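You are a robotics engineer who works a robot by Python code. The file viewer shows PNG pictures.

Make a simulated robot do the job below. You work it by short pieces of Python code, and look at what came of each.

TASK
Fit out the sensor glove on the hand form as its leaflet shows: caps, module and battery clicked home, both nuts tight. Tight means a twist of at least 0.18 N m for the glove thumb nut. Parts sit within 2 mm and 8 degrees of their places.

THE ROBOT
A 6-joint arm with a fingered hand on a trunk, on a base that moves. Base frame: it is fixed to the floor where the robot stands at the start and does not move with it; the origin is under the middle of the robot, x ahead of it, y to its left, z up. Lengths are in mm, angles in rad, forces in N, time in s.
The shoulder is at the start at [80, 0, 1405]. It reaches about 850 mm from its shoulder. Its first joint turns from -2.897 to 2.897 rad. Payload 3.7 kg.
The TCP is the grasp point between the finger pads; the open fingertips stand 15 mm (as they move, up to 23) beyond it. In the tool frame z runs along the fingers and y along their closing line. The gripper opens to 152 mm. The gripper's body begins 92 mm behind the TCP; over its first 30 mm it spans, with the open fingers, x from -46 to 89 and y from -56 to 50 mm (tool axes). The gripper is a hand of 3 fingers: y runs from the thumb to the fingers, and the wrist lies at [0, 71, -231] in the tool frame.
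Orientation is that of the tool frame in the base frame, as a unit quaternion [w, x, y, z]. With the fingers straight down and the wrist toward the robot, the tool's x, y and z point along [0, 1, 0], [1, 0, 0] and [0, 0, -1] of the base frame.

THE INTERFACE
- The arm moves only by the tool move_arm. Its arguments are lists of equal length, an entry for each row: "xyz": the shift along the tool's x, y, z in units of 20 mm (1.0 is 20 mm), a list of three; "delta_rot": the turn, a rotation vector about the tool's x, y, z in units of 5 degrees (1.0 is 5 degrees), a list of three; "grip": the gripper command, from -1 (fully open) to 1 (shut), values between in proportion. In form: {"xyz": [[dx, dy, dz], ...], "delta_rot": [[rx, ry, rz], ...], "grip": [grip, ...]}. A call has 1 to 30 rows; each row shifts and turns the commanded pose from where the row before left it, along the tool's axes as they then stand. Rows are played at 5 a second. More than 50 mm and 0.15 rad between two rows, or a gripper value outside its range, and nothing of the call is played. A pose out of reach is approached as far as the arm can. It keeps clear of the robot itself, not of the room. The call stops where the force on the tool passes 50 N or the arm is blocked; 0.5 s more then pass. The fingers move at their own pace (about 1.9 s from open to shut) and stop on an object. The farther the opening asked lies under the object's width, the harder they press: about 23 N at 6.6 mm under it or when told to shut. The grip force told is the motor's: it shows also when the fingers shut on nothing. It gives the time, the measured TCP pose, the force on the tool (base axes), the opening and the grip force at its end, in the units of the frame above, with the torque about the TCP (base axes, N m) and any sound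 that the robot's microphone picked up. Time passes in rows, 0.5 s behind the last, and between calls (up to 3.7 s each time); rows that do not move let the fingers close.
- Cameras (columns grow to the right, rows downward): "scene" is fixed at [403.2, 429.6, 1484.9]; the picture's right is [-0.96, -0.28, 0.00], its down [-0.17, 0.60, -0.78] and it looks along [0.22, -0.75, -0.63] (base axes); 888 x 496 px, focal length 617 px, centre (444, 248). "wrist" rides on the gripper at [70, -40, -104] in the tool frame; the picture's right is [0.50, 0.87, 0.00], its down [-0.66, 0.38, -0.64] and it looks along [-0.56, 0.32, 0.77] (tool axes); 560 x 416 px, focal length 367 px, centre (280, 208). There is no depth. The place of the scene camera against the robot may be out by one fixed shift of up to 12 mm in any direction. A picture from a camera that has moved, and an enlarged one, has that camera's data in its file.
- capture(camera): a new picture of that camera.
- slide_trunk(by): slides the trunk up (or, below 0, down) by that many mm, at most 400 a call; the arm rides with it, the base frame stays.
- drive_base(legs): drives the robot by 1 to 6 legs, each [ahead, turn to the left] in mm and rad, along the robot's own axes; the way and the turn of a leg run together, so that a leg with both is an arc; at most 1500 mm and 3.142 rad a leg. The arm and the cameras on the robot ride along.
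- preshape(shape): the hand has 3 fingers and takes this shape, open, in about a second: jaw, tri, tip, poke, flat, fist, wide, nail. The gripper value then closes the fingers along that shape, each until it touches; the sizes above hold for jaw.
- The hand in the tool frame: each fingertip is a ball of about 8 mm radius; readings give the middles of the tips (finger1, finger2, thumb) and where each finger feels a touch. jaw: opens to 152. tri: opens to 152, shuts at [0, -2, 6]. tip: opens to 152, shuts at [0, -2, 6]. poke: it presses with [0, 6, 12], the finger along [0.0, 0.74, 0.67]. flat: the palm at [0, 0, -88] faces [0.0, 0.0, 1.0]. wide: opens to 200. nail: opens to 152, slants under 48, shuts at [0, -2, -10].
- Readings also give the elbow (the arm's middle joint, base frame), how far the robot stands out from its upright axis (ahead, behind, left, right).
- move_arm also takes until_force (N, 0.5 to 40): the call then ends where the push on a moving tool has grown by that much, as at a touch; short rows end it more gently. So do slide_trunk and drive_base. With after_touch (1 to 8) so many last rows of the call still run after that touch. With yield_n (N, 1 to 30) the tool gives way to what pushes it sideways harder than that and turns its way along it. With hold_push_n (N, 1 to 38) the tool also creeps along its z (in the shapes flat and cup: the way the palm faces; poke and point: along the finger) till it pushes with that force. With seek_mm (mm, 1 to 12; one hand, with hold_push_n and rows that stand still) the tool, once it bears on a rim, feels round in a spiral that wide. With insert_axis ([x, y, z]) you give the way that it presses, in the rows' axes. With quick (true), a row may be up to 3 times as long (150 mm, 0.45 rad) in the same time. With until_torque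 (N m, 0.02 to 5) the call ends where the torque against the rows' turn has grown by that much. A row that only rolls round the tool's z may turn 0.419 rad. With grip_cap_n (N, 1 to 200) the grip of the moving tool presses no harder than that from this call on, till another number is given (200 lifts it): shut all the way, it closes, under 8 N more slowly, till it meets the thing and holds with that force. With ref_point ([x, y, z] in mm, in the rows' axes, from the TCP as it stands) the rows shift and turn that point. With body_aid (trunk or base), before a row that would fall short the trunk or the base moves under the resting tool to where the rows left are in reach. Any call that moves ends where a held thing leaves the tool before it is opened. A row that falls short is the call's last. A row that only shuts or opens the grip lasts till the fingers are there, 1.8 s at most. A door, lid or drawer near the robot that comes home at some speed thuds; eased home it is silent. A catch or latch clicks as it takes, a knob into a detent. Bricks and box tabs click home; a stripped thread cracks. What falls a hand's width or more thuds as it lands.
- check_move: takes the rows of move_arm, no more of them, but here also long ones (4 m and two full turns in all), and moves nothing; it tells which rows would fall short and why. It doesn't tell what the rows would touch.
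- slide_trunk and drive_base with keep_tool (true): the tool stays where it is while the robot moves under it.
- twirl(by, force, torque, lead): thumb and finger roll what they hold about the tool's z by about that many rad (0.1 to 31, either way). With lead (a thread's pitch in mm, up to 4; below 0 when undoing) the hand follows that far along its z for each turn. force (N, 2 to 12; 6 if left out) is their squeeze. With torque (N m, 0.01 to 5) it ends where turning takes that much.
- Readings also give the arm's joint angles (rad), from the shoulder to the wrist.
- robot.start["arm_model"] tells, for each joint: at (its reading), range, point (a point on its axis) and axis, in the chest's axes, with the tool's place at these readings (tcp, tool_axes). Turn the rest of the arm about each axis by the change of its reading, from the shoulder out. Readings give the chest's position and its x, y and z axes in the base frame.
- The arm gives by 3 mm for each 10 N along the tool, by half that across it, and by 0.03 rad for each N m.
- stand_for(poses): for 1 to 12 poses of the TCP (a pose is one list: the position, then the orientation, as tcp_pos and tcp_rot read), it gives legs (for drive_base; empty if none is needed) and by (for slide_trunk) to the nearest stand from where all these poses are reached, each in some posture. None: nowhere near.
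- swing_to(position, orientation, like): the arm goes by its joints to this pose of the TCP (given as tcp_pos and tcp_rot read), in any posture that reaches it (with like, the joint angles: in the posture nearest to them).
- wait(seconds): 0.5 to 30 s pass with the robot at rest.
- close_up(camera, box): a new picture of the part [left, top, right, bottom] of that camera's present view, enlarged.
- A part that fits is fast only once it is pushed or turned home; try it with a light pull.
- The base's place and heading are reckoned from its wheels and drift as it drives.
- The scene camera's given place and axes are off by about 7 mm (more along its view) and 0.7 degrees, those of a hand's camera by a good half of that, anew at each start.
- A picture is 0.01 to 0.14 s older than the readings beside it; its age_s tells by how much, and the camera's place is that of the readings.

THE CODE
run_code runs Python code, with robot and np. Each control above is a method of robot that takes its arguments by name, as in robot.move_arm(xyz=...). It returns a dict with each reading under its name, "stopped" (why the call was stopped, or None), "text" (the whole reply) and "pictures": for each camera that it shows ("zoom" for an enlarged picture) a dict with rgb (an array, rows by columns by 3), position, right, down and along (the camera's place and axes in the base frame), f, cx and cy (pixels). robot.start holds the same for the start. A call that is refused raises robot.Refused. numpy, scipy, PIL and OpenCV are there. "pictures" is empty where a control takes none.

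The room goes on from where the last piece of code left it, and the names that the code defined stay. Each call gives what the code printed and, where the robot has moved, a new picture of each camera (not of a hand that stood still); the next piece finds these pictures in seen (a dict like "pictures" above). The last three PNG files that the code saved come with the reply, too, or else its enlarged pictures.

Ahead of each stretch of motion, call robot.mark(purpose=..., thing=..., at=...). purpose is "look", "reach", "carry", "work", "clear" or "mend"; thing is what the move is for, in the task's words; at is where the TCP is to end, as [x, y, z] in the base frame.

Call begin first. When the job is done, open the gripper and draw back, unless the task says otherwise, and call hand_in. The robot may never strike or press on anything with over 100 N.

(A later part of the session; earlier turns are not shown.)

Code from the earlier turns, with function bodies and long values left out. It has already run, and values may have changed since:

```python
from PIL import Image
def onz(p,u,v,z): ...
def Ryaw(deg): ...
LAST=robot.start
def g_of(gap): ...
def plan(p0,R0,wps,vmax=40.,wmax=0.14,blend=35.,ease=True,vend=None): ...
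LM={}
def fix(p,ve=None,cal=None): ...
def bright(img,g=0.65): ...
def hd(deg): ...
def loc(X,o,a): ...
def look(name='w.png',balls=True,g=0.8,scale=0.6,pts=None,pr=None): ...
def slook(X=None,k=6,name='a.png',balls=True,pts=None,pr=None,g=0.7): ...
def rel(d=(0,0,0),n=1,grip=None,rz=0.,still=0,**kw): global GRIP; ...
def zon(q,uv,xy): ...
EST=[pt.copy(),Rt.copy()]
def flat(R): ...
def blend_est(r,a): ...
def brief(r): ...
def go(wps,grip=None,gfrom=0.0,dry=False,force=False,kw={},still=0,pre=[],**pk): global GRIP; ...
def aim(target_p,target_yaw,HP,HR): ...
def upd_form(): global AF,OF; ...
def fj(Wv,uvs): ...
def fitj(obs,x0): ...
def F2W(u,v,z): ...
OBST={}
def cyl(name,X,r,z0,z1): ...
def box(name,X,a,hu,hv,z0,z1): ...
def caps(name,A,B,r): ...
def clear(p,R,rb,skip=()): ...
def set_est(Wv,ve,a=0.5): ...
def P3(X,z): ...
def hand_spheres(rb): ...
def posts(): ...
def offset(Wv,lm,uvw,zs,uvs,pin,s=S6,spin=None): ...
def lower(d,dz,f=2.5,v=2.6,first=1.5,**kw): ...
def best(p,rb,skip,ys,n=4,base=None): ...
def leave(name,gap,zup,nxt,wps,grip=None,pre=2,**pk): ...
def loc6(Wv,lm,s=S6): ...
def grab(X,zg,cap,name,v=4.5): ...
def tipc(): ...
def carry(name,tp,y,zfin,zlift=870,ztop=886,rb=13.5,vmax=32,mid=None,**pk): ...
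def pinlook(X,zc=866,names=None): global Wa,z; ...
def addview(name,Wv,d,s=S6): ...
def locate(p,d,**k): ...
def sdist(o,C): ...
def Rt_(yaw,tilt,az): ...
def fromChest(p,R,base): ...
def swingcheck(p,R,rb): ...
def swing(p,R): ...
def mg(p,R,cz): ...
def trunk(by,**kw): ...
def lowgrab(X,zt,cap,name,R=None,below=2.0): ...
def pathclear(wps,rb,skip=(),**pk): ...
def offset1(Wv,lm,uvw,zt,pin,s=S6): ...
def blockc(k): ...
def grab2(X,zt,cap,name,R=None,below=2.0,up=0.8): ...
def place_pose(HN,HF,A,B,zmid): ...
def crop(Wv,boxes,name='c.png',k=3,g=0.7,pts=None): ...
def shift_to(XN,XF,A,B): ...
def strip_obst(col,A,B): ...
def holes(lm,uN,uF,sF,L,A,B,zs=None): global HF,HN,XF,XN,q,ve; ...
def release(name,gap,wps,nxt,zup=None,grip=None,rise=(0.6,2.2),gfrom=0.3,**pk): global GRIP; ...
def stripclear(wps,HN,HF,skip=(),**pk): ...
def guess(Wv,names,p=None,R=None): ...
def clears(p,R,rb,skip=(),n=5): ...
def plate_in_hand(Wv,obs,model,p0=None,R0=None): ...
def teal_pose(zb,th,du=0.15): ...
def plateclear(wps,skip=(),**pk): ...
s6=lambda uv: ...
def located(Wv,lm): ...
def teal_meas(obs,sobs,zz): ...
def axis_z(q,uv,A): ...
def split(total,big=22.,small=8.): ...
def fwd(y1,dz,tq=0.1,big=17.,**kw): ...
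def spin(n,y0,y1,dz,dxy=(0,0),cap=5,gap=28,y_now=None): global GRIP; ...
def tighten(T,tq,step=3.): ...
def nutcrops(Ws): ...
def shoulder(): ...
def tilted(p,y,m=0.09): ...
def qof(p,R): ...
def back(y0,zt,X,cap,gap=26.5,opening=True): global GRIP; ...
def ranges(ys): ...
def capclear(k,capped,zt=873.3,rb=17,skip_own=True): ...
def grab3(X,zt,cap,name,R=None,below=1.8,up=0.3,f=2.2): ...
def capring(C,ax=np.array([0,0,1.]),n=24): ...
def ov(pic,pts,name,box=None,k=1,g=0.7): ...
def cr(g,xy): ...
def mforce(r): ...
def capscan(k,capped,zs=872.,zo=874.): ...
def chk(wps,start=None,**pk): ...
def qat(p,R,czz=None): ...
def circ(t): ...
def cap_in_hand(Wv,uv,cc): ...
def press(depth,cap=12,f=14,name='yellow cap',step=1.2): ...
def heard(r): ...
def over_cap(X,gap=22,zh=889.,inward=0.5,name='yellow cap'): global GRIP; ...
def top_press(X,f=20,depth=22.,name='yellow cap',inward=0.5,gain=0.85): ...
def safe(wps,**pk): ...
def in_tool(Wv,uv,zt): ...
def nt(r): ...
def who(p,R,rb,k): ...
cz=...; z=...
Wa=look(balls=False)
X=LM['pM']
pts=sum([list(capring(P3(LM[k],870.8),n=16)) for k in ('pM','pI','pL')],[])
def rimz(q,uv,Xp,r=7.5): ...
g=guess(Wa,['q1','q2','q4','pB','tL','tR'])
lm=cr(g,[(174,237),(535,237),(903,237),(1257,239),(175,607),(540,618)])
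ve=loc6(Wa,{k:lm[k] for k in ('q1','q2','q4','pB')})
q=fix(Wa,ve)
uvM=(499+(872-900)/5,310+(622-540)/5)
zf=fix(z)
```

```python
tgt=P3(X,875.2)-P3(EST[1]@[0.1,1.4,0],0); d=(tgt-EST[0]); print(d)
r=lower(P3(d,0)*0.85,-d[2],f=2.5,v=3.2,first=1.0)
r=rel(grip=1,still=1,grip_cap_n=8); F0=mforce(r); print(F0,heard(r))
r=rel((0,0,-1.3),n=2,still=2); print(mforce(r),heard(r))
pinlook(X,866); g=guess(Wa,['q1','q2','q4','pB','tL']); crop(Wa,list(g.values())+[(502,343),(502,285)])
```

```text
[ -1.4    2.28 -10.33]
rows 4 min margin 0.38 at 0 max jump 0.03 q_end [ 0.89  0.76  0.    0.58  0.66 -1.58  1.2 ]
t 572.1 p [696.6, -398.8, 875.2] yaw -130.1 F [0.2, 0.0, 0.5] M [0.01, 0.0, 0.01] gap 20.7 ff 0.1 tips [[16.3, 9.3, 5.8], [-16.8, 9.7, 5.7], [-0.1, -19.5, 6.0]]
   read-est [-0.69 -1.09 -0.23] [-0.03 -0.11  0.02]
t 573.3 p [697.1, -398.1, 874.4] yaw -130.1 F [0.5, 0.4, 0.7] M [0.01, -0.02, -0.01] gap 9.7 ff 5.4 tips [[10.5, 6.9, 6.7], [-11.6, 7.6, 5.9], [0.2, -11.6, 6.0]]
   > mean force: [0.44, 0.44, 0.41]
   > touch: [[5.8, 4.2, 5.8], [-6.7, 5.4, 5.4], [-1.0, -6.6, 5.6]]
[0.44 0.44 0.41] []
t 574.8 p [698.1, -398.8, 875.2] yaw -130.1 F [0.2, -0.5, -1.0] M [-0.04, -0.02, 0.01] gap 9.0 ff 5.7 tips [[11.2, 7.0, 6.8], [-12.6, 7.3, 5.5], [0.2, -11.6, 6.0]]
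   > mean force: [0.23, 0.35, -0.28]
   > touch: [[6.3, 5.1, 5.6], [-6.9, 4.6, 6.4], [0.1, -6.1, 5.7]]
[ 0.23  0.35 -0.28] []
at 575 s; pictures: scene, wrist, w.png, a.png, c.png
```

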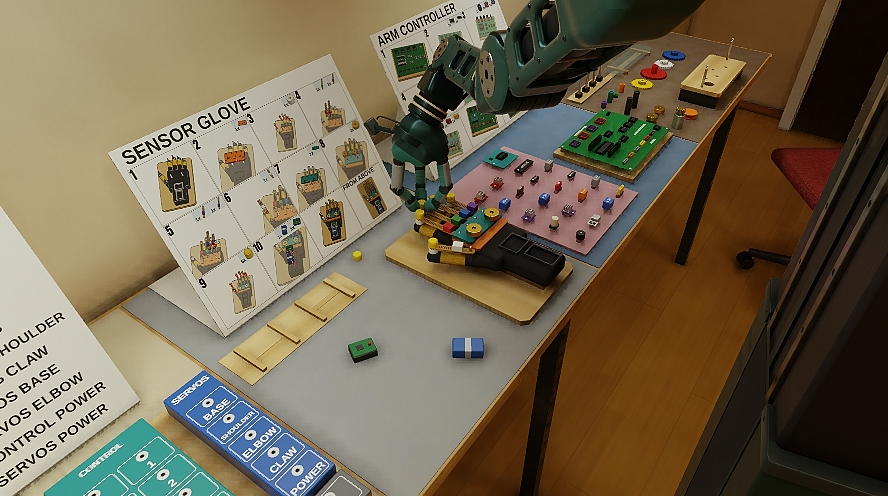

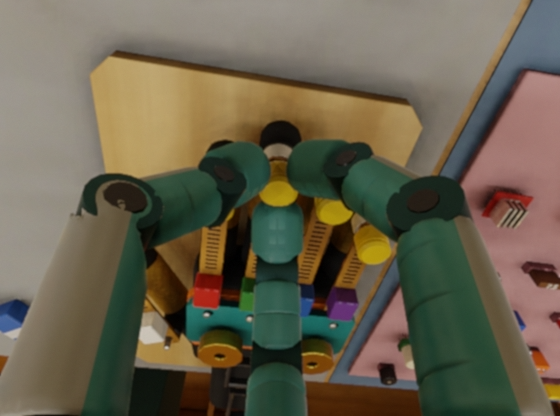

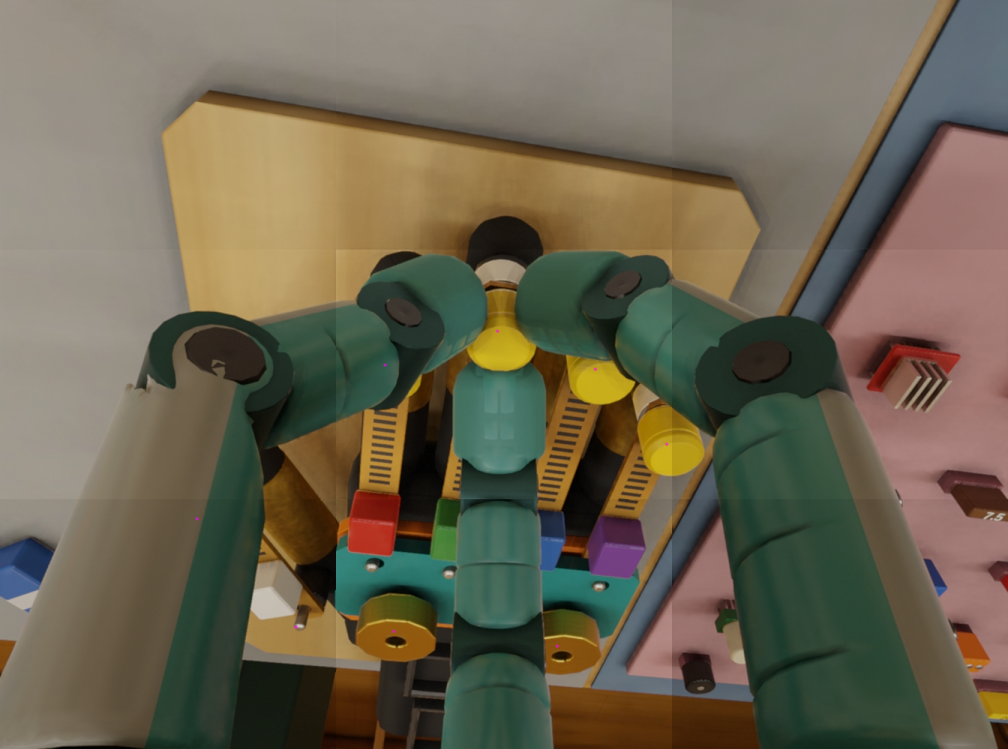

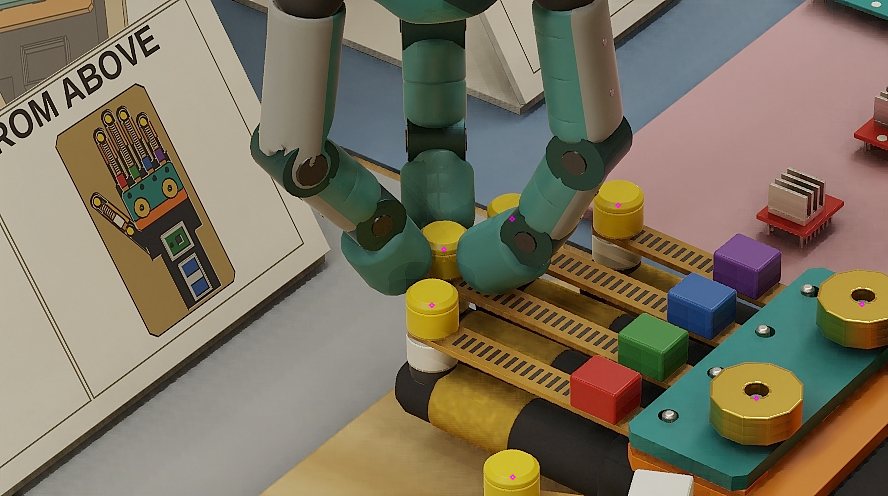

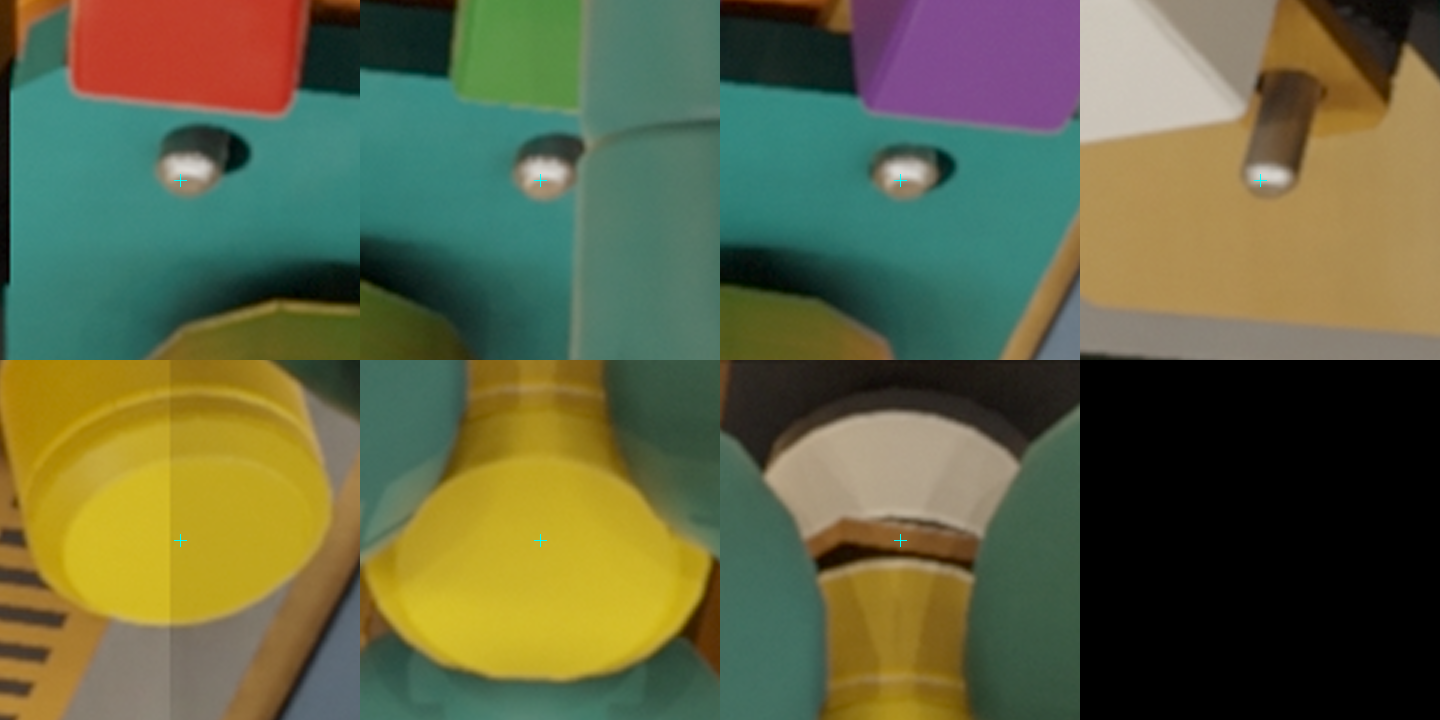

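```python
r=rel((0,0,-1.6),n=2,still=2); print(mforce(r),heard(r))
z=slook(balls=False,X=P3(X,866)); zf=fix(z); ov(zf,sum([list(capring(P3(LM[k],870.8),n=16))[:16] for k in ('pM','pI','pL','pT')],[]),'d.png',box=(390,160,660,380),k=4);
```

```text
t 575.7 p [697.5, -399.8, 876.3] yaw -130.1 F [2.2, -0.4, -2.9] M [-0.03, 0.02, 0.01] gap 9.0 ff 8.3 tips [[11.4, 6.8, 6.8], [-11.4, 7.2, 4.4], [0.2, -11.6, 6.0]]
   > mean force: [1.82, -0.81, -3.27]
   > touch: [[5.8, 5.3, 7.3], [-7.2, 4.5, 5.0], [0.3, -5.8, 6.3]]
[ 1.82 -0.81 -3.27] []
at 576 s; pictures: scene, wrist, a.png, d.png
```

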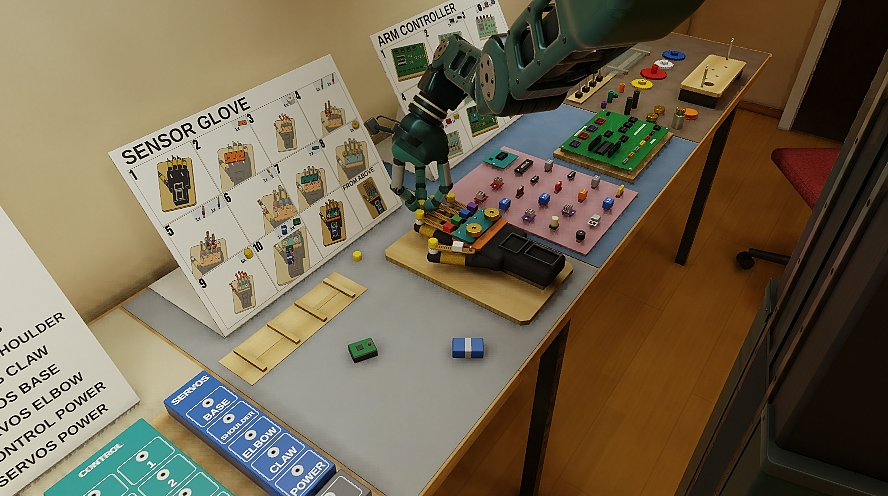

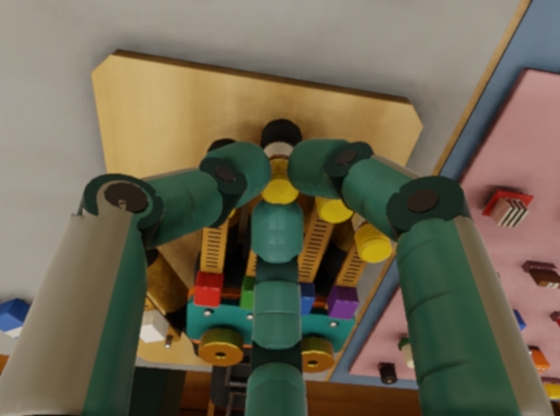

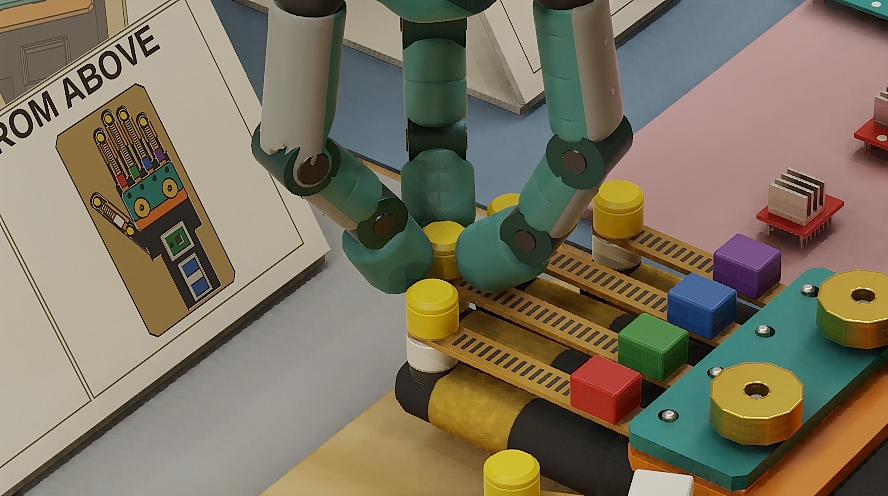

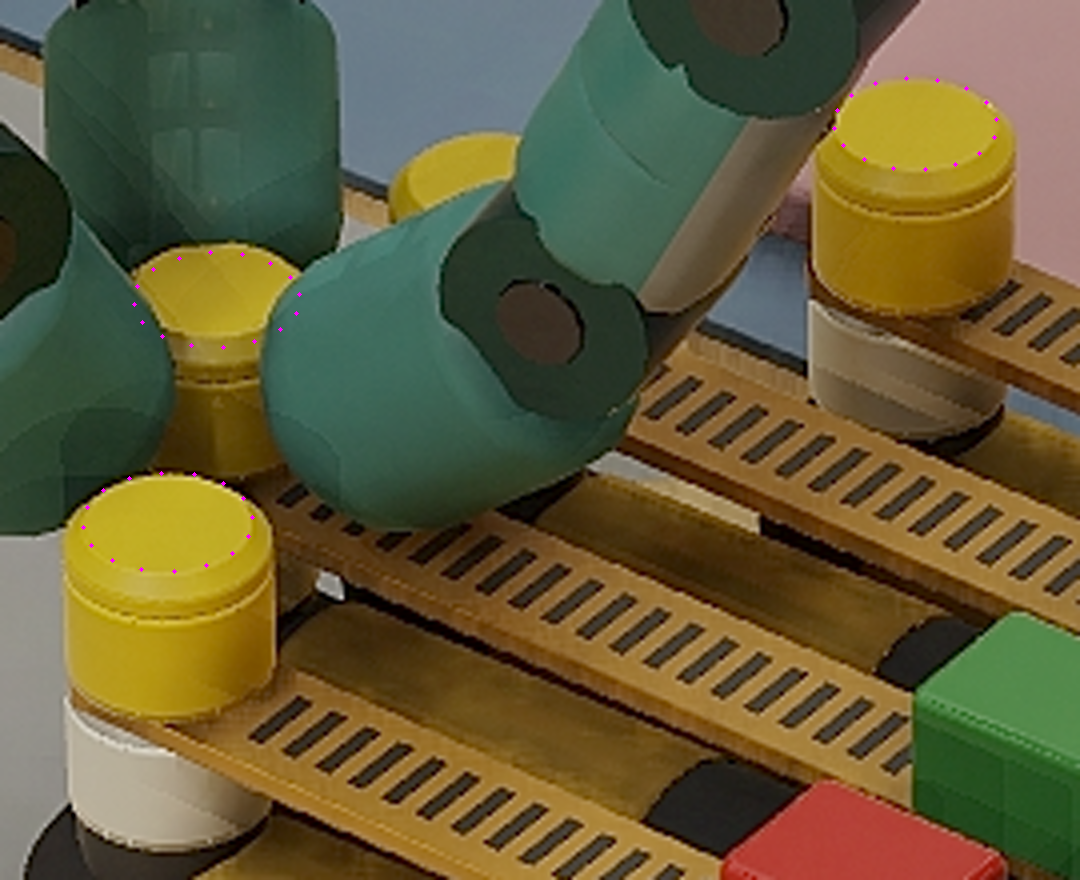

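```python
cyl('cappM',LM['pM'],7.6,857.7,871.6); LM['tM']=P3(LM['pM'],871.6)
EST[0]=np.array([698.4,-398.2,877.6]); EST[1]=Ryaw(229.9)
X=LM['c5']; y_=198; R5=Rt_(y_,2.5,161); Hh=P3(X+1.5*hd(161),830)
wps=[(P3(EST[0],900),229.9),(P3(X+22*hd(190),893),Rt_(205,2.5,161)),(P3(X+4*hd(161),850),R5),(Hh,R5)]
print(pathclear(wps,19.3,skip=('c5','cappM','pM','postpM','spM','strip_green')))
P_=plan(EST[0],EST[1],wps,vmax=8,wmax=0.03,ease=False); print([clear(p,R,19.3,('c5','cappM','pM','postpM','spM','strip_green')) for p,R in P_[::3]])
if safe(wps):
    robot.mark(purpose='reach',thing='yellow cap',at=[float(X[0]),float(X[1]),815.5])
    r=go(wps,pre=[g_of(22)],vmax=30,blend=22)
    Wa=look(balls=False); z=slook(balls=False,X=P3(X,815)); g=guess(Wa,['c5','bc1','bc2','tT','tI','tM','pB','bd1','l0','l1','l2','l3','l4']); print(g)
```

```text
(7.5, 'cappI', 1)
[(7.5, 'cappI'), (15.2, 'cappI'), (11.4, 'cappI'), (20.5, 'cappI'), (38.7, 'cappI'), (52.6, 'cappI'), (48.0, 'leaflet'), (32.5, 'leaflet'), (16.4, 'leaflet')]
rows 9 min margin 0.31 at 1 max jump 0.16 q_end [ 0.62  0.46  0.    0.95  0.7  -1.09  1.86]
t 579.6 p [780.9, -302.5, 831.4] yaw -161.7 F [-0.4, -0.1, -0.2] M [0.01, -0.01, 0.01] gap 21.2 ff 0.0 tips [[17.0, 9.9, 6.4], [-17.0, 9.9, 6.2], [0.1, -19.6, 5.8]]
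   read-est [ 0.22 -0.03  1.57] [-0.41 -0.23  0.17]
{'c5': (496, 300), 'bc1': (433, 497), 'bc2': (311, 322), 'tT': (856, 777), 'tI': (1123, 589), 'tM': (1318, 510), 'pB': (958, 821), 'bd1': (793, 793), 'l0': (1417, -264), 'l1': (711, 30), 'l2': (242, 227), 'l3': (-88, 370), 'l4': (-332, 471)}
at 580 s; pictures: scene, wrist, w.png, a.png
```

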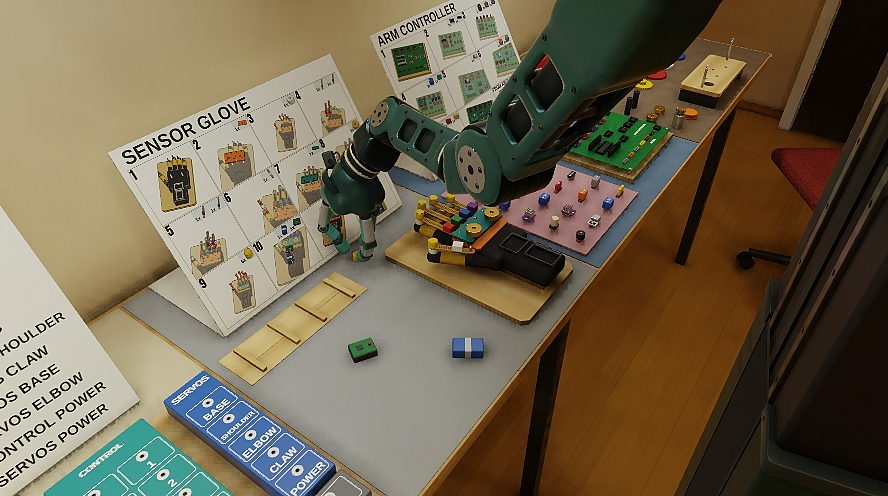

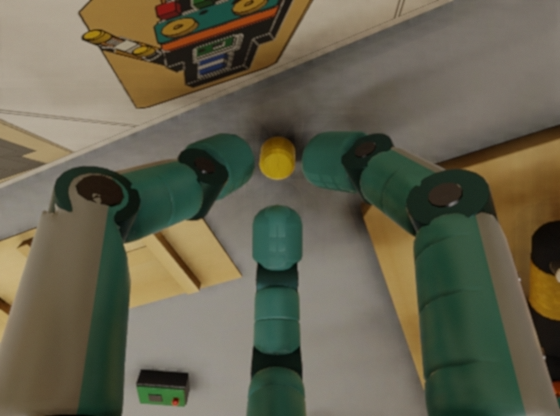

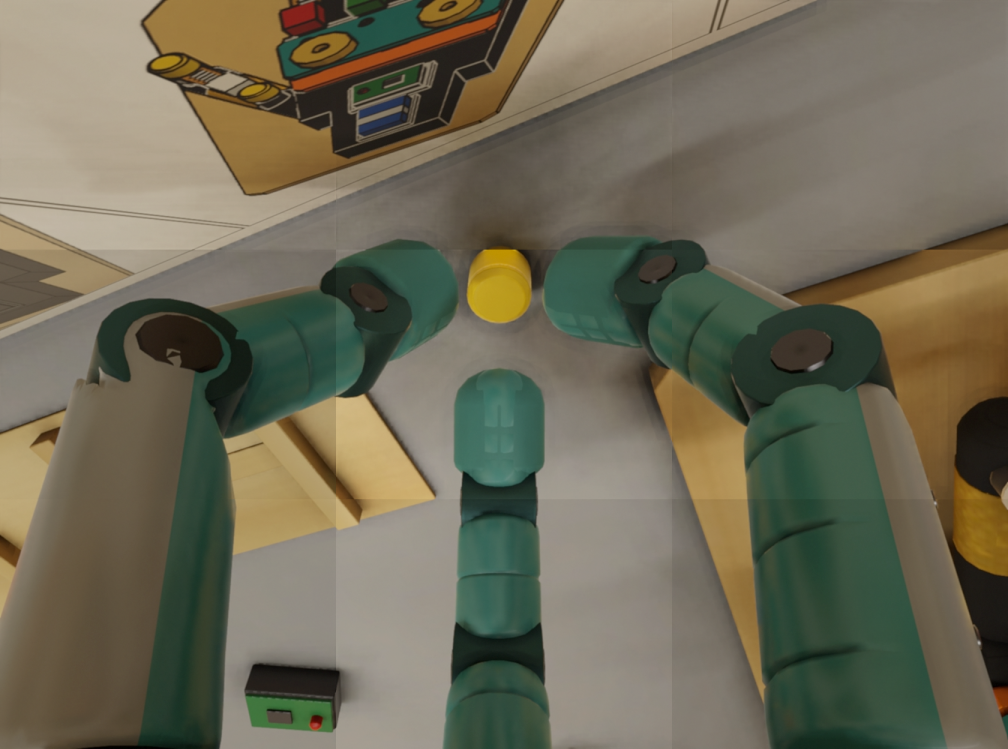

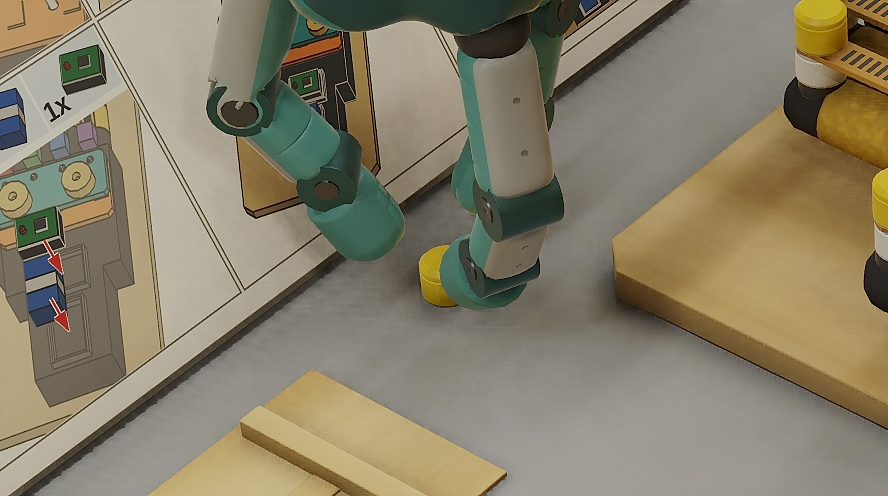

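```python
g={'c5':(499,299),'bc1':(436,498),'lf':(390,95)}; crop(Wa,list(g.values()))
zz_=robot.close_up(camera='wrist',box=[150,10,290,100])['pictures']['zoom']; Image.fromarray(bright(np.asarray(zz_['rgb']),0.8)).save('e.png')
```

```text
at 580 s; pictures: c.png, e.png
```

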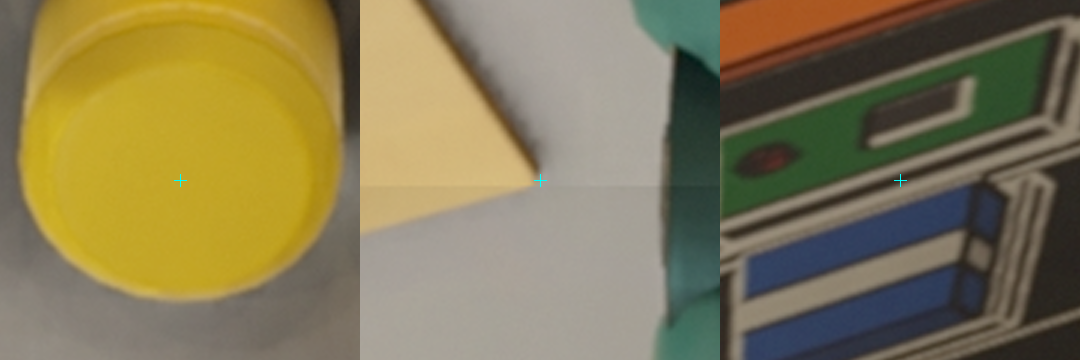

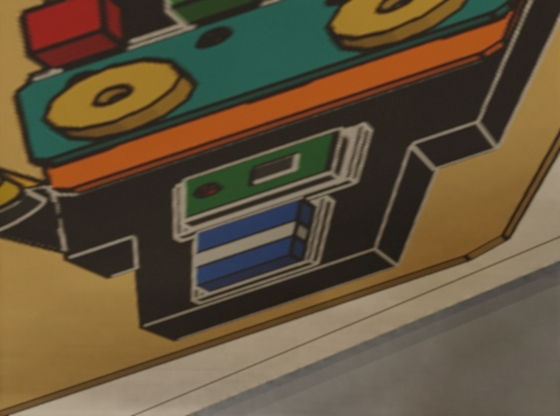

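```python
lm=cr({k:g[k] for k in ('c5','bc1')},[(182,181),(537,183)]); ve=loc6(Wa,lm); q=fix(Wa,ve)
C5=onz(q,*s6(lm['c5']),810.8); print(C5,LM['c5'],EST[0])
Tg=C5-R5@[0.0,0.6,4.8]; print('target',Tg,clear(Tg,R5,19.3,('c5',)))
Xg=EST[0]+0.9*(Tg-EST[0])
ok=grab3(Xg,815.7,6,'yellow cap',R=R5,below=2.2,up=0.1); print(ok)
Wa=look(balls=False); z=slook(balls=False,X=P3(X,815)); crop(Wa,[(500,343)])
```

```text
locate worst px 0.5
tool [ 782.38 -301.64  831.14] yaw -161.92 [ 2.63 -1.34] | est was [-0.63 -0.5  -0.51] -161.90 [ 2.46 -0.97]
[ 783.13 -302.65  810.8 ] [ 783.07 -302.62  810.8 ] [ 782.38 -301.64  831.14]
target [ 783.51 -302.4   815.62] (2.9, 'leaflet')
t 582.1 p [781.3, -303.7, 815.1] yaw -161.9 F [-0.9, -1.0, 2.8] M [0.0, 0.03, 0.02] gap 21.7 ff 0.0 tips [[15.8, 9.0, 5.4], [-16.1, 9.5, 5.7], [0.1, -19.6, 5.8]]
   > touch: [-, [-12.3, 13.2, 14.9], -]
   > stopped in row 8: the force on the tool changed by as much as was asked; the commanded pose now lies on the row's line, as far along as the tool got
z 815.6947278649404 stopped in row 8: the force on the tool changed by as much as was asked; the commanded pose now lies on the row's line, as far along as the tool got
t 583.3 p [779.9, -302.2, 817.0] yaw -161.7 F [-0.6, 0.4, 1.4] M [0.01, 0.05, 0.0] gap 13.1 ff 6.1 tips [[12.6, 6.9, 4.8], [-12.3, 7.3, 5.6], [0.2, -12.2, 4.9]]
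   > mean force: [-1.51, 0.91, 3.67]
   > touch: [[6.3, 3.7, 5.1], [-7.1, 4.3, 8.2], [-0.7, -7.1, 5.9]]
True
at 583 s; pictures: scene, wrist, w.png, a.png, c.png
```

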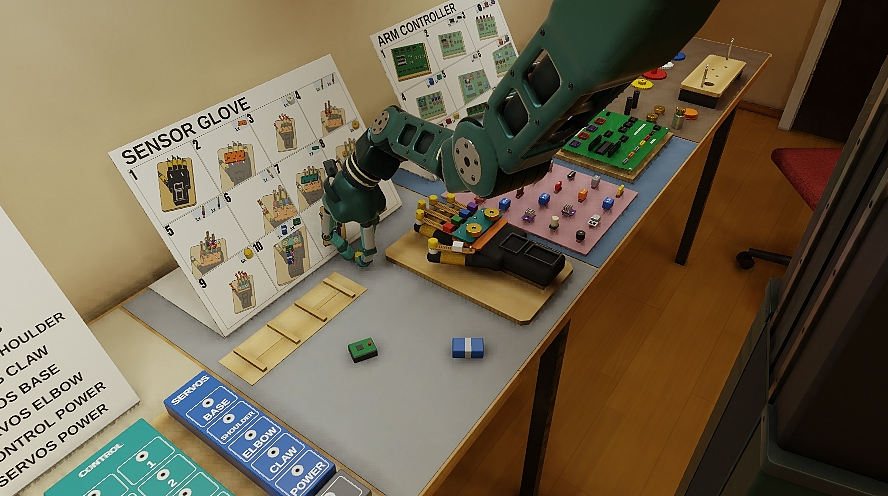

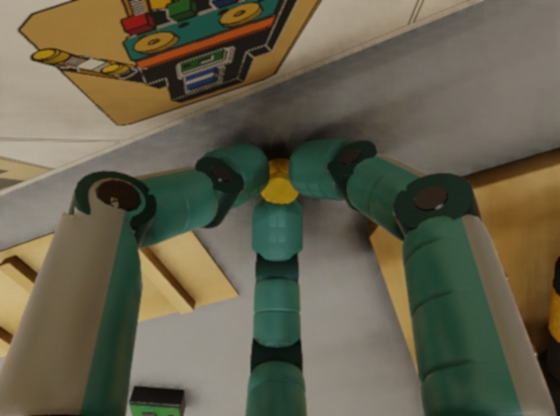

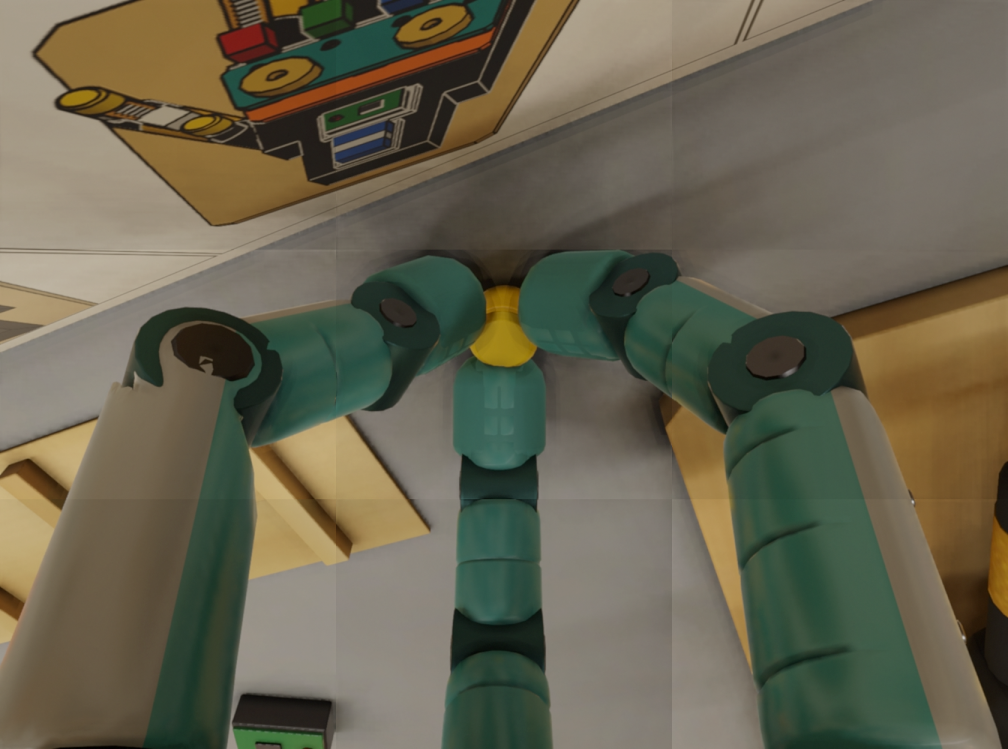

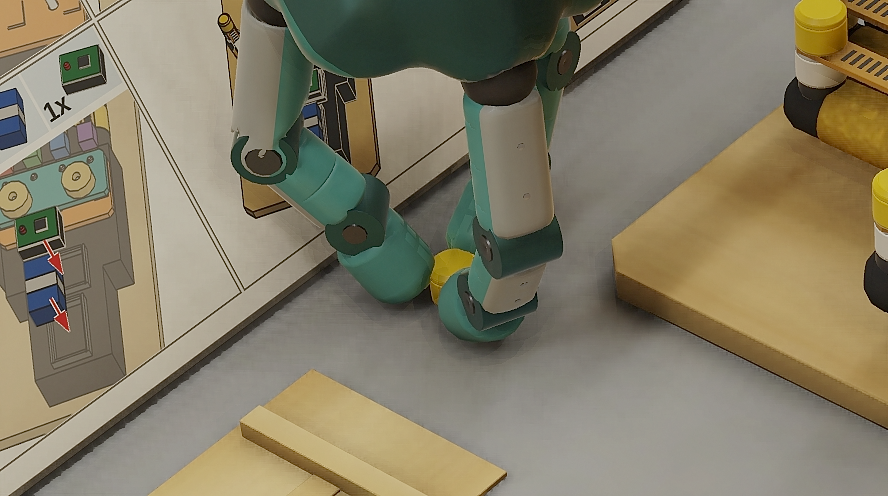

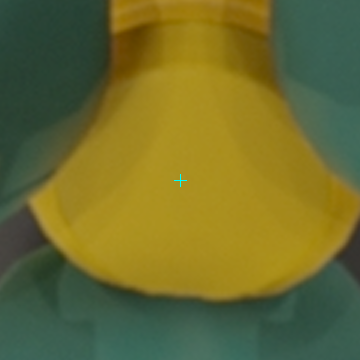

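```python
OBST.pop('c5',None); X=LM['pB']; uvc=(503.5,343.6)
gap0=LAST['finger_gap']
robot.mark(purpose='carry',thing='yellow cap',at=[float(X[0]),float(X[1]),879.])
p=EST[0].copy()
r=go([(p+[0,0,6],EST[1]),(p+[0,0,26]+6*hd(161),EST[1])],vmax=10)
Wa=look(balls=False); z=slook(balls=False); crop(Wa,[uvc,(503,285)])
print(OBST['block_white'],OBST['nutA'],OBST['tealp'])
for tilt in (0,2.5,5):
  for yy in (133,135,137,139,141,143):
    R_=Rt_(yy,tilt,yy-37)
    print(tilt,yy,[clear(P3(X,zz-5)-R_@[0,1.3,5],R_,rb,('pB','postpB','strip_white')) for zz,rb in ((877,14.2),(879,14.2),(879,18),(881,14.2))],mg(P3(X,880),R_,cz),mg(P3(X,900),R_,cz))
```

```text
rows 5 min margin 0.81 at 0 max jump 0.07 q_end [ 0.62  0.45  0.    1.03  0.68 -1.14  1.89]
t 584.5 p [777.4, -301.4, 841.2] yaw -161.9 F [0.6, 0.4, -0.3] M [0.0, -0.02, 0.01] gap 12.2 ff 5.7 tips [[12.0, 6.6, 7.1], [-12.3, 7.3, 5.6], [-0.1, -11.9, 5.6]]
   > touch: [[7.3, 4.3, 6.2], [-6.3, 4.3, 6.5], [-0.2, -6.9, 6.3]]
   read-est [-0.28 -0.49 -0.36] [ 0.08 -0.15  0.1 ]
('box', array([ 607.58, -307.19]), np.float64(5.932177575202229), 7.7, 6.2, 857, 868.2) ('cyl', array([ 591.05, -346.02]), 13, 862, 875.8) ('box', array([ 590.96, -374.43]), np.float64(-19.17501093845307), 19.6, 48, 857, 862.8)
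0 133 [(-1.1, 'tealp'), (-0.6, 'nutA'), (-1.1, 'nutA'), (-0.1, 'nutA')] 0.01 0.0
0 135 [(-1.3, 'block_white'), (-0.4, 'block_white'), (-0.1, 'nutA'), (0.7, 'nutA')] 0.06 0.05
0 137 [(-1.8, 'block_white'), (-0.8, 'block_white'), (0.8, 'nutA'), (0.5, 'block_white')] 0.11 0.09
0 139 [(-2.2, 'block_white'), (-1.2, 'block_white'), (1.0, 'tealp'), (0.1, 'block_white')] 0.15 0.14
0 141 [(-2.7, 'block_white'), (-1.6, 'block_white'), (0.6, 'block_white'), (-0.2, 'block_white')] 0.2 0.18
0 143 [(-3.1, 'block_white'), (-1.9, 'block_white'), (0.1, 'block_white'), (-0.5, 'block_white')] 0.24 0.22
2.5 133 [(-0.6, 'nutA'), (-0.3, 'nutA'), (-1.0, 'nutA'), (0.1, 'nutA')] 0.0 -0.0
2.5 135 [(-1.1, 'block_white'), (-0.0, 'block_white'), (-0.1, 'nutA'), (0.9, 'nutA')] 0.05 0.04
2.5 137 [(-1.5, 'block_white'), (-0.4, 'block_white'), (0.9, 'nutA'), (0.9, 'block_white')] 0.1 0.09
2.5 139 [(-1.9, 'block_white'), (-0.8, 'block_white'), (1.5, 'block_white'), (0.6, 'block_white')] 0.15 0.14
2.5 141 [(-2.4, 'block_white'), (-1.2, 'block_white'), (1.0, 'block_white'), (0.3, 'block_white')] 0.2 0.18
2.5 143 [(-2.8, 'block_white'), (-1.5, 'block_white'), (0.6, 'block_white'), (-0.0, 'block_white')] 0.25 0.23
5 133 [(-0.3, 'block_white'), (-0.0, 'nutA'), (-0.8, 'nutA'), (0.4, 'nutA')] -0.01 -0.01
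5 135 [(-0.8, 'block_white'), (0.3, 'block_white'), (0.1, 'nutA'), (1.1, 'nutA')] 0.04 0.04
5 137 [(-1.2, 'block_white'), (-0.0, 'block_white'), (1.0, 'nutA'), (1.4, 'block_white')] 0.1 0.09
5 139 [(-1.6, 'block_white'), (-0.4, 'block_white'), (1.9, 'block_white'), (1.1, 'block_white')] 0.15 0.14
5 141 [(-2.0, 'block_white'), (-0.8, 'block_white'), (1.4, 'block_white'), (0.8, 'block_white')] 0.2 0.18
5 143 [(-2.4, 'block_white'), (-1.1, 'block_white'), (1.0, 'block_white'), (0.5, 'block_white')] 0.25 0.23
at 585 s; pictures: scene, wrist, w.png, a.png, c.png
```

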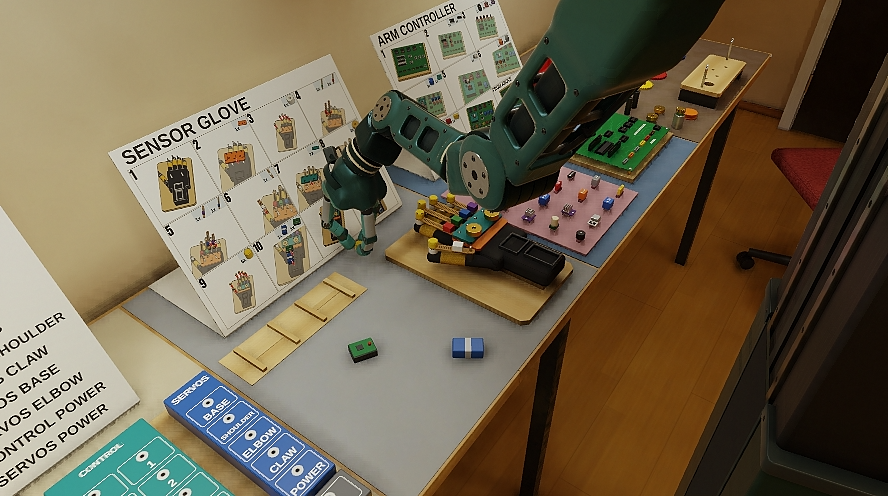

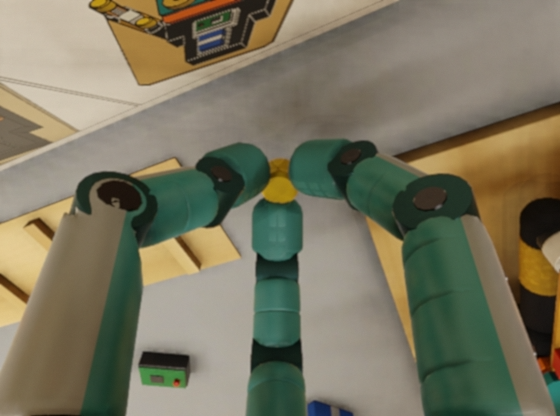

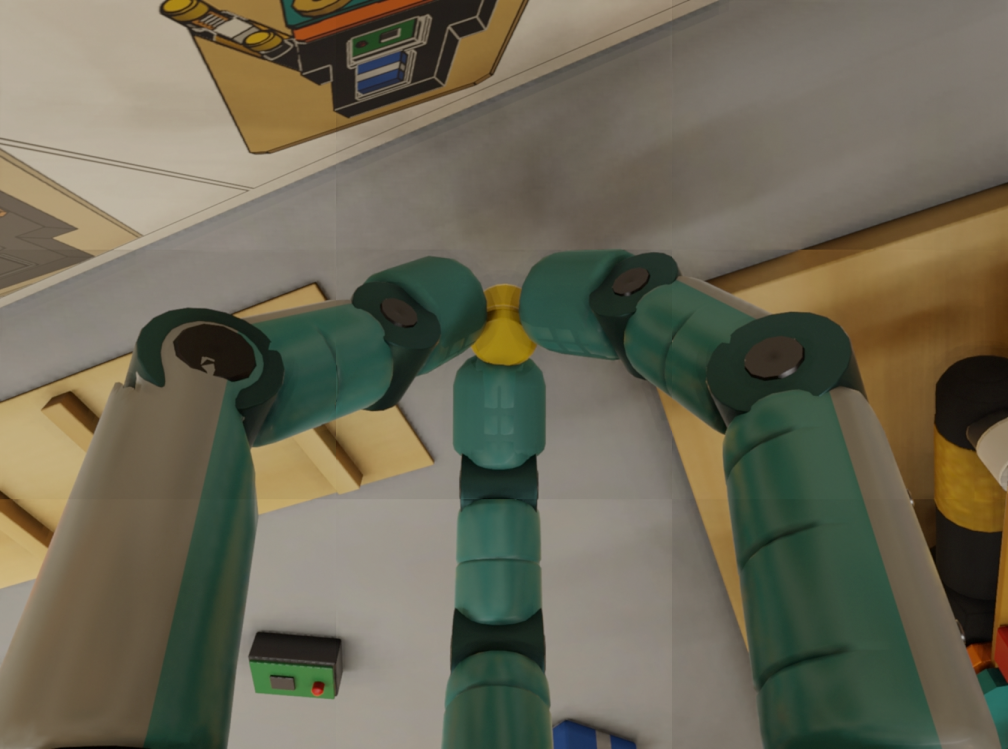

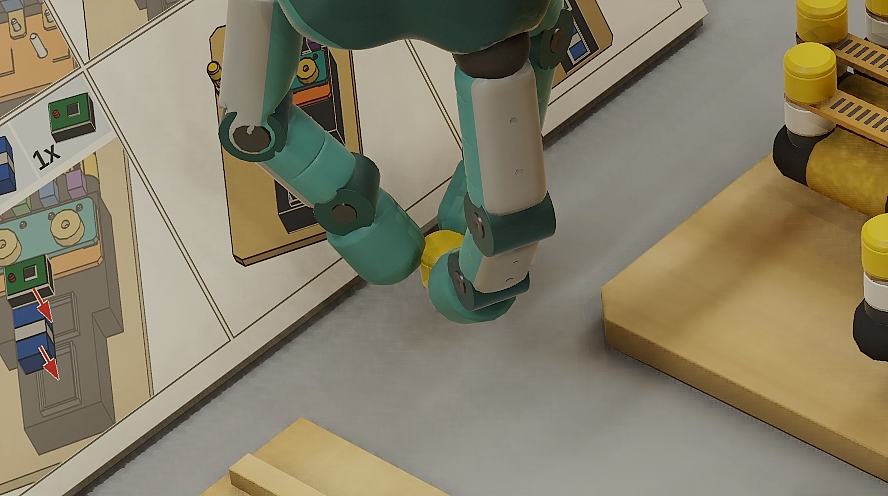

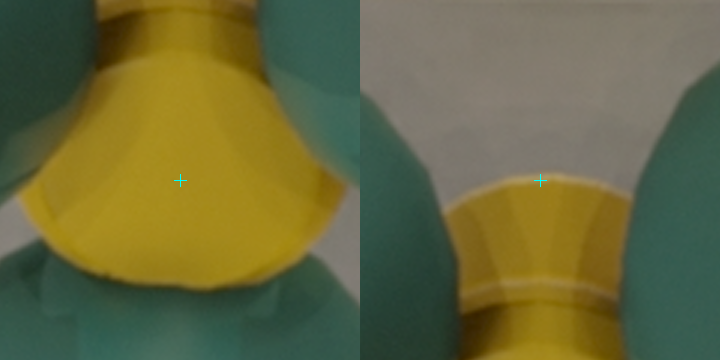

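```python
uvc=(503.7,342.0)
CT=cap_in_hand(Wa,uvc,circ(LAST['fingertips'])+[0.4,0.8]); print(CT); CT=in_tool(Wa,uvc,0.5*(CT[2]+5.6)); print(CT)
y_=137.5; RB=Rt_(y_,2.2,y_-37); CB=CT+[0,0,11.8]; H=P3(X,0)-P3(RB@CB,0)
wps=[(P3([715,-292,0],900),Rt_(180,2.4,143)),(P3(H+[8,4,0],904),Rt_(140,2.2,103)),(P3(H,897),RB),(P3(H,888),RB)]
print(pathclear(wps,14.5,skip=('pB','postpB')))
if safe(wps):
    r=go(wps,vmax=32,blend=25)
    pinlook(X,868); g=guess(Wa,['tI','tR','tL','tM','q1','q2','q3','q4','sA','sB','tT','bc1','bd1','K1','K2','K3','K4']); print(g)
```

```text
[-0.14  1.84  5.65]
[-0.13  1.83  5.63]
(4.0, 'nutA', 77)
rows 11 min margin 0.10 at 9 max jump 0.19 q_end [ 0.85 -0.06  0.    1.9   0.15 -1.13  2.89]
t 587.1 p [587.3, -311.1, 886.8] yaw 137.8 F [0.3, 0.6, 0.8] M [0.0, -0.02, -0.01] gap 11.4 ff 6.2 tips [[12.0, 6.6, 7.1], [-12.3, 7.3, 5.6], [0.8, -14.1, 5.0]]
   > touch: [[7.1, 3.9, 6.1], [-5.6, 4.3, 7.6], [0.3, -7.2, 5.6]]
   read-est [-0.75 -1.56 -1.67] [ 0.2  -0.41  0.3 ]
{'tI': (-94, 142), 'tR': (-280, -184), 'tL': (-219, -399), 'tM': (-243, -8), 'q1': (342, 189), 'q2': (337, 67), 'q3': (330, -86), 'q4': (321, -288), 'sA': (441, 169), 'sB': (466, -194), 'tT': (270, 377), 'bc1': (186, 433), 'bd1': (834, 369), 'K1': (728, -102), 'K2': (662, 144), 'K3': (820, 165), 'K4': (923, -74)}
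at 587 s; pictures: scene, wrist, w.png, a.png
```

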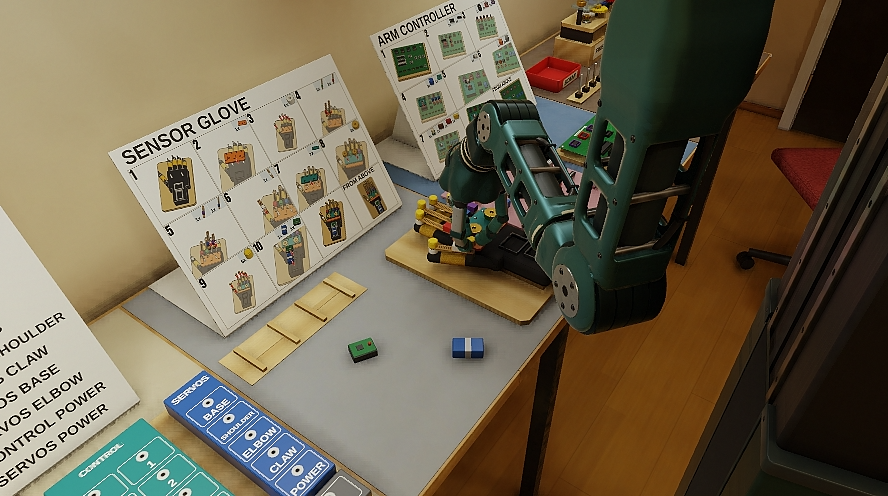

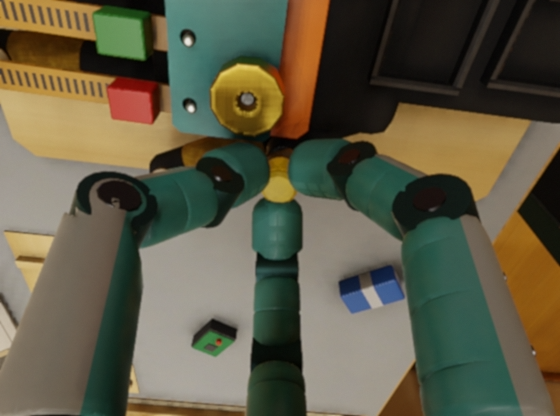

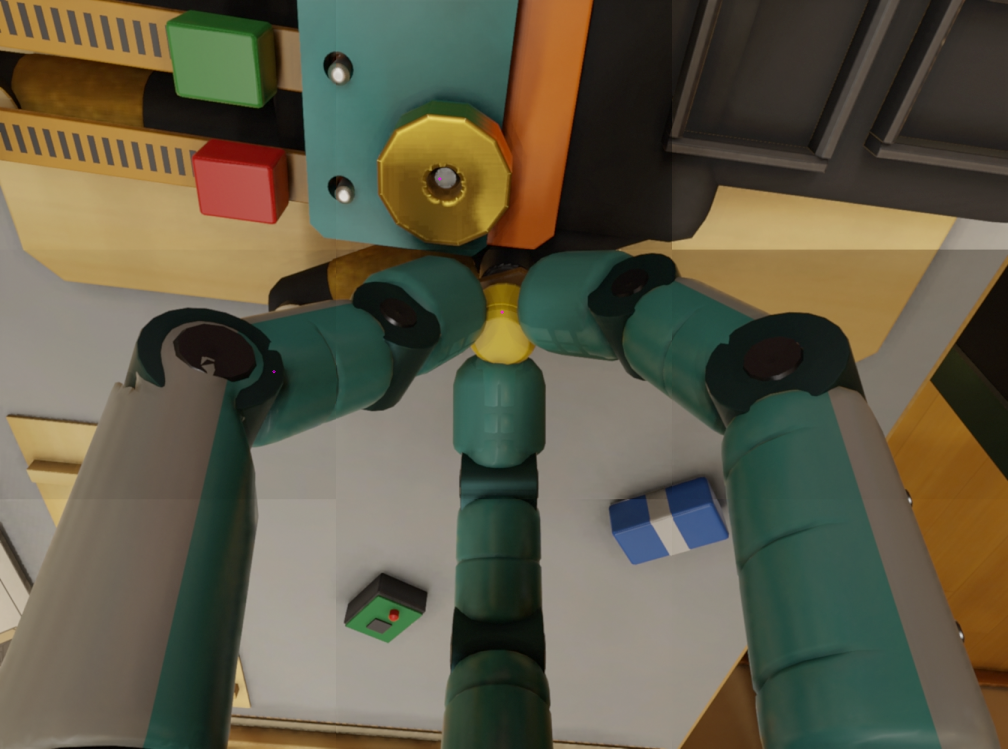

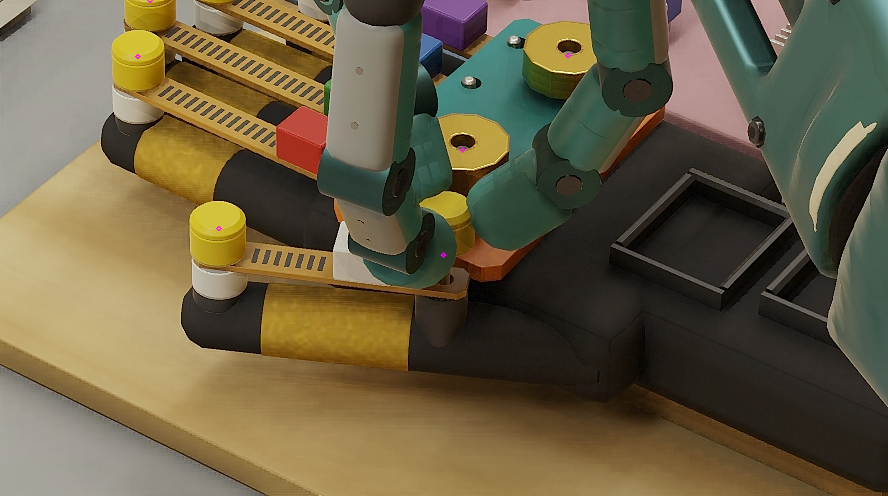

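```python
g={'q1':(343,193),'q2':(340,74),'sA':(446,177),'K2':(667,151),'K3':(826,171),'bd1':(858,362)}; crop(Wa,list(g.values())+[uvc,(503,280)])
ov(fix(z),[X],'d.png',box=(380,160,540,320),k=5); Wsock=Wa; zsock=z
```

```text
at 587 s; pictures: c.png, d.png
```

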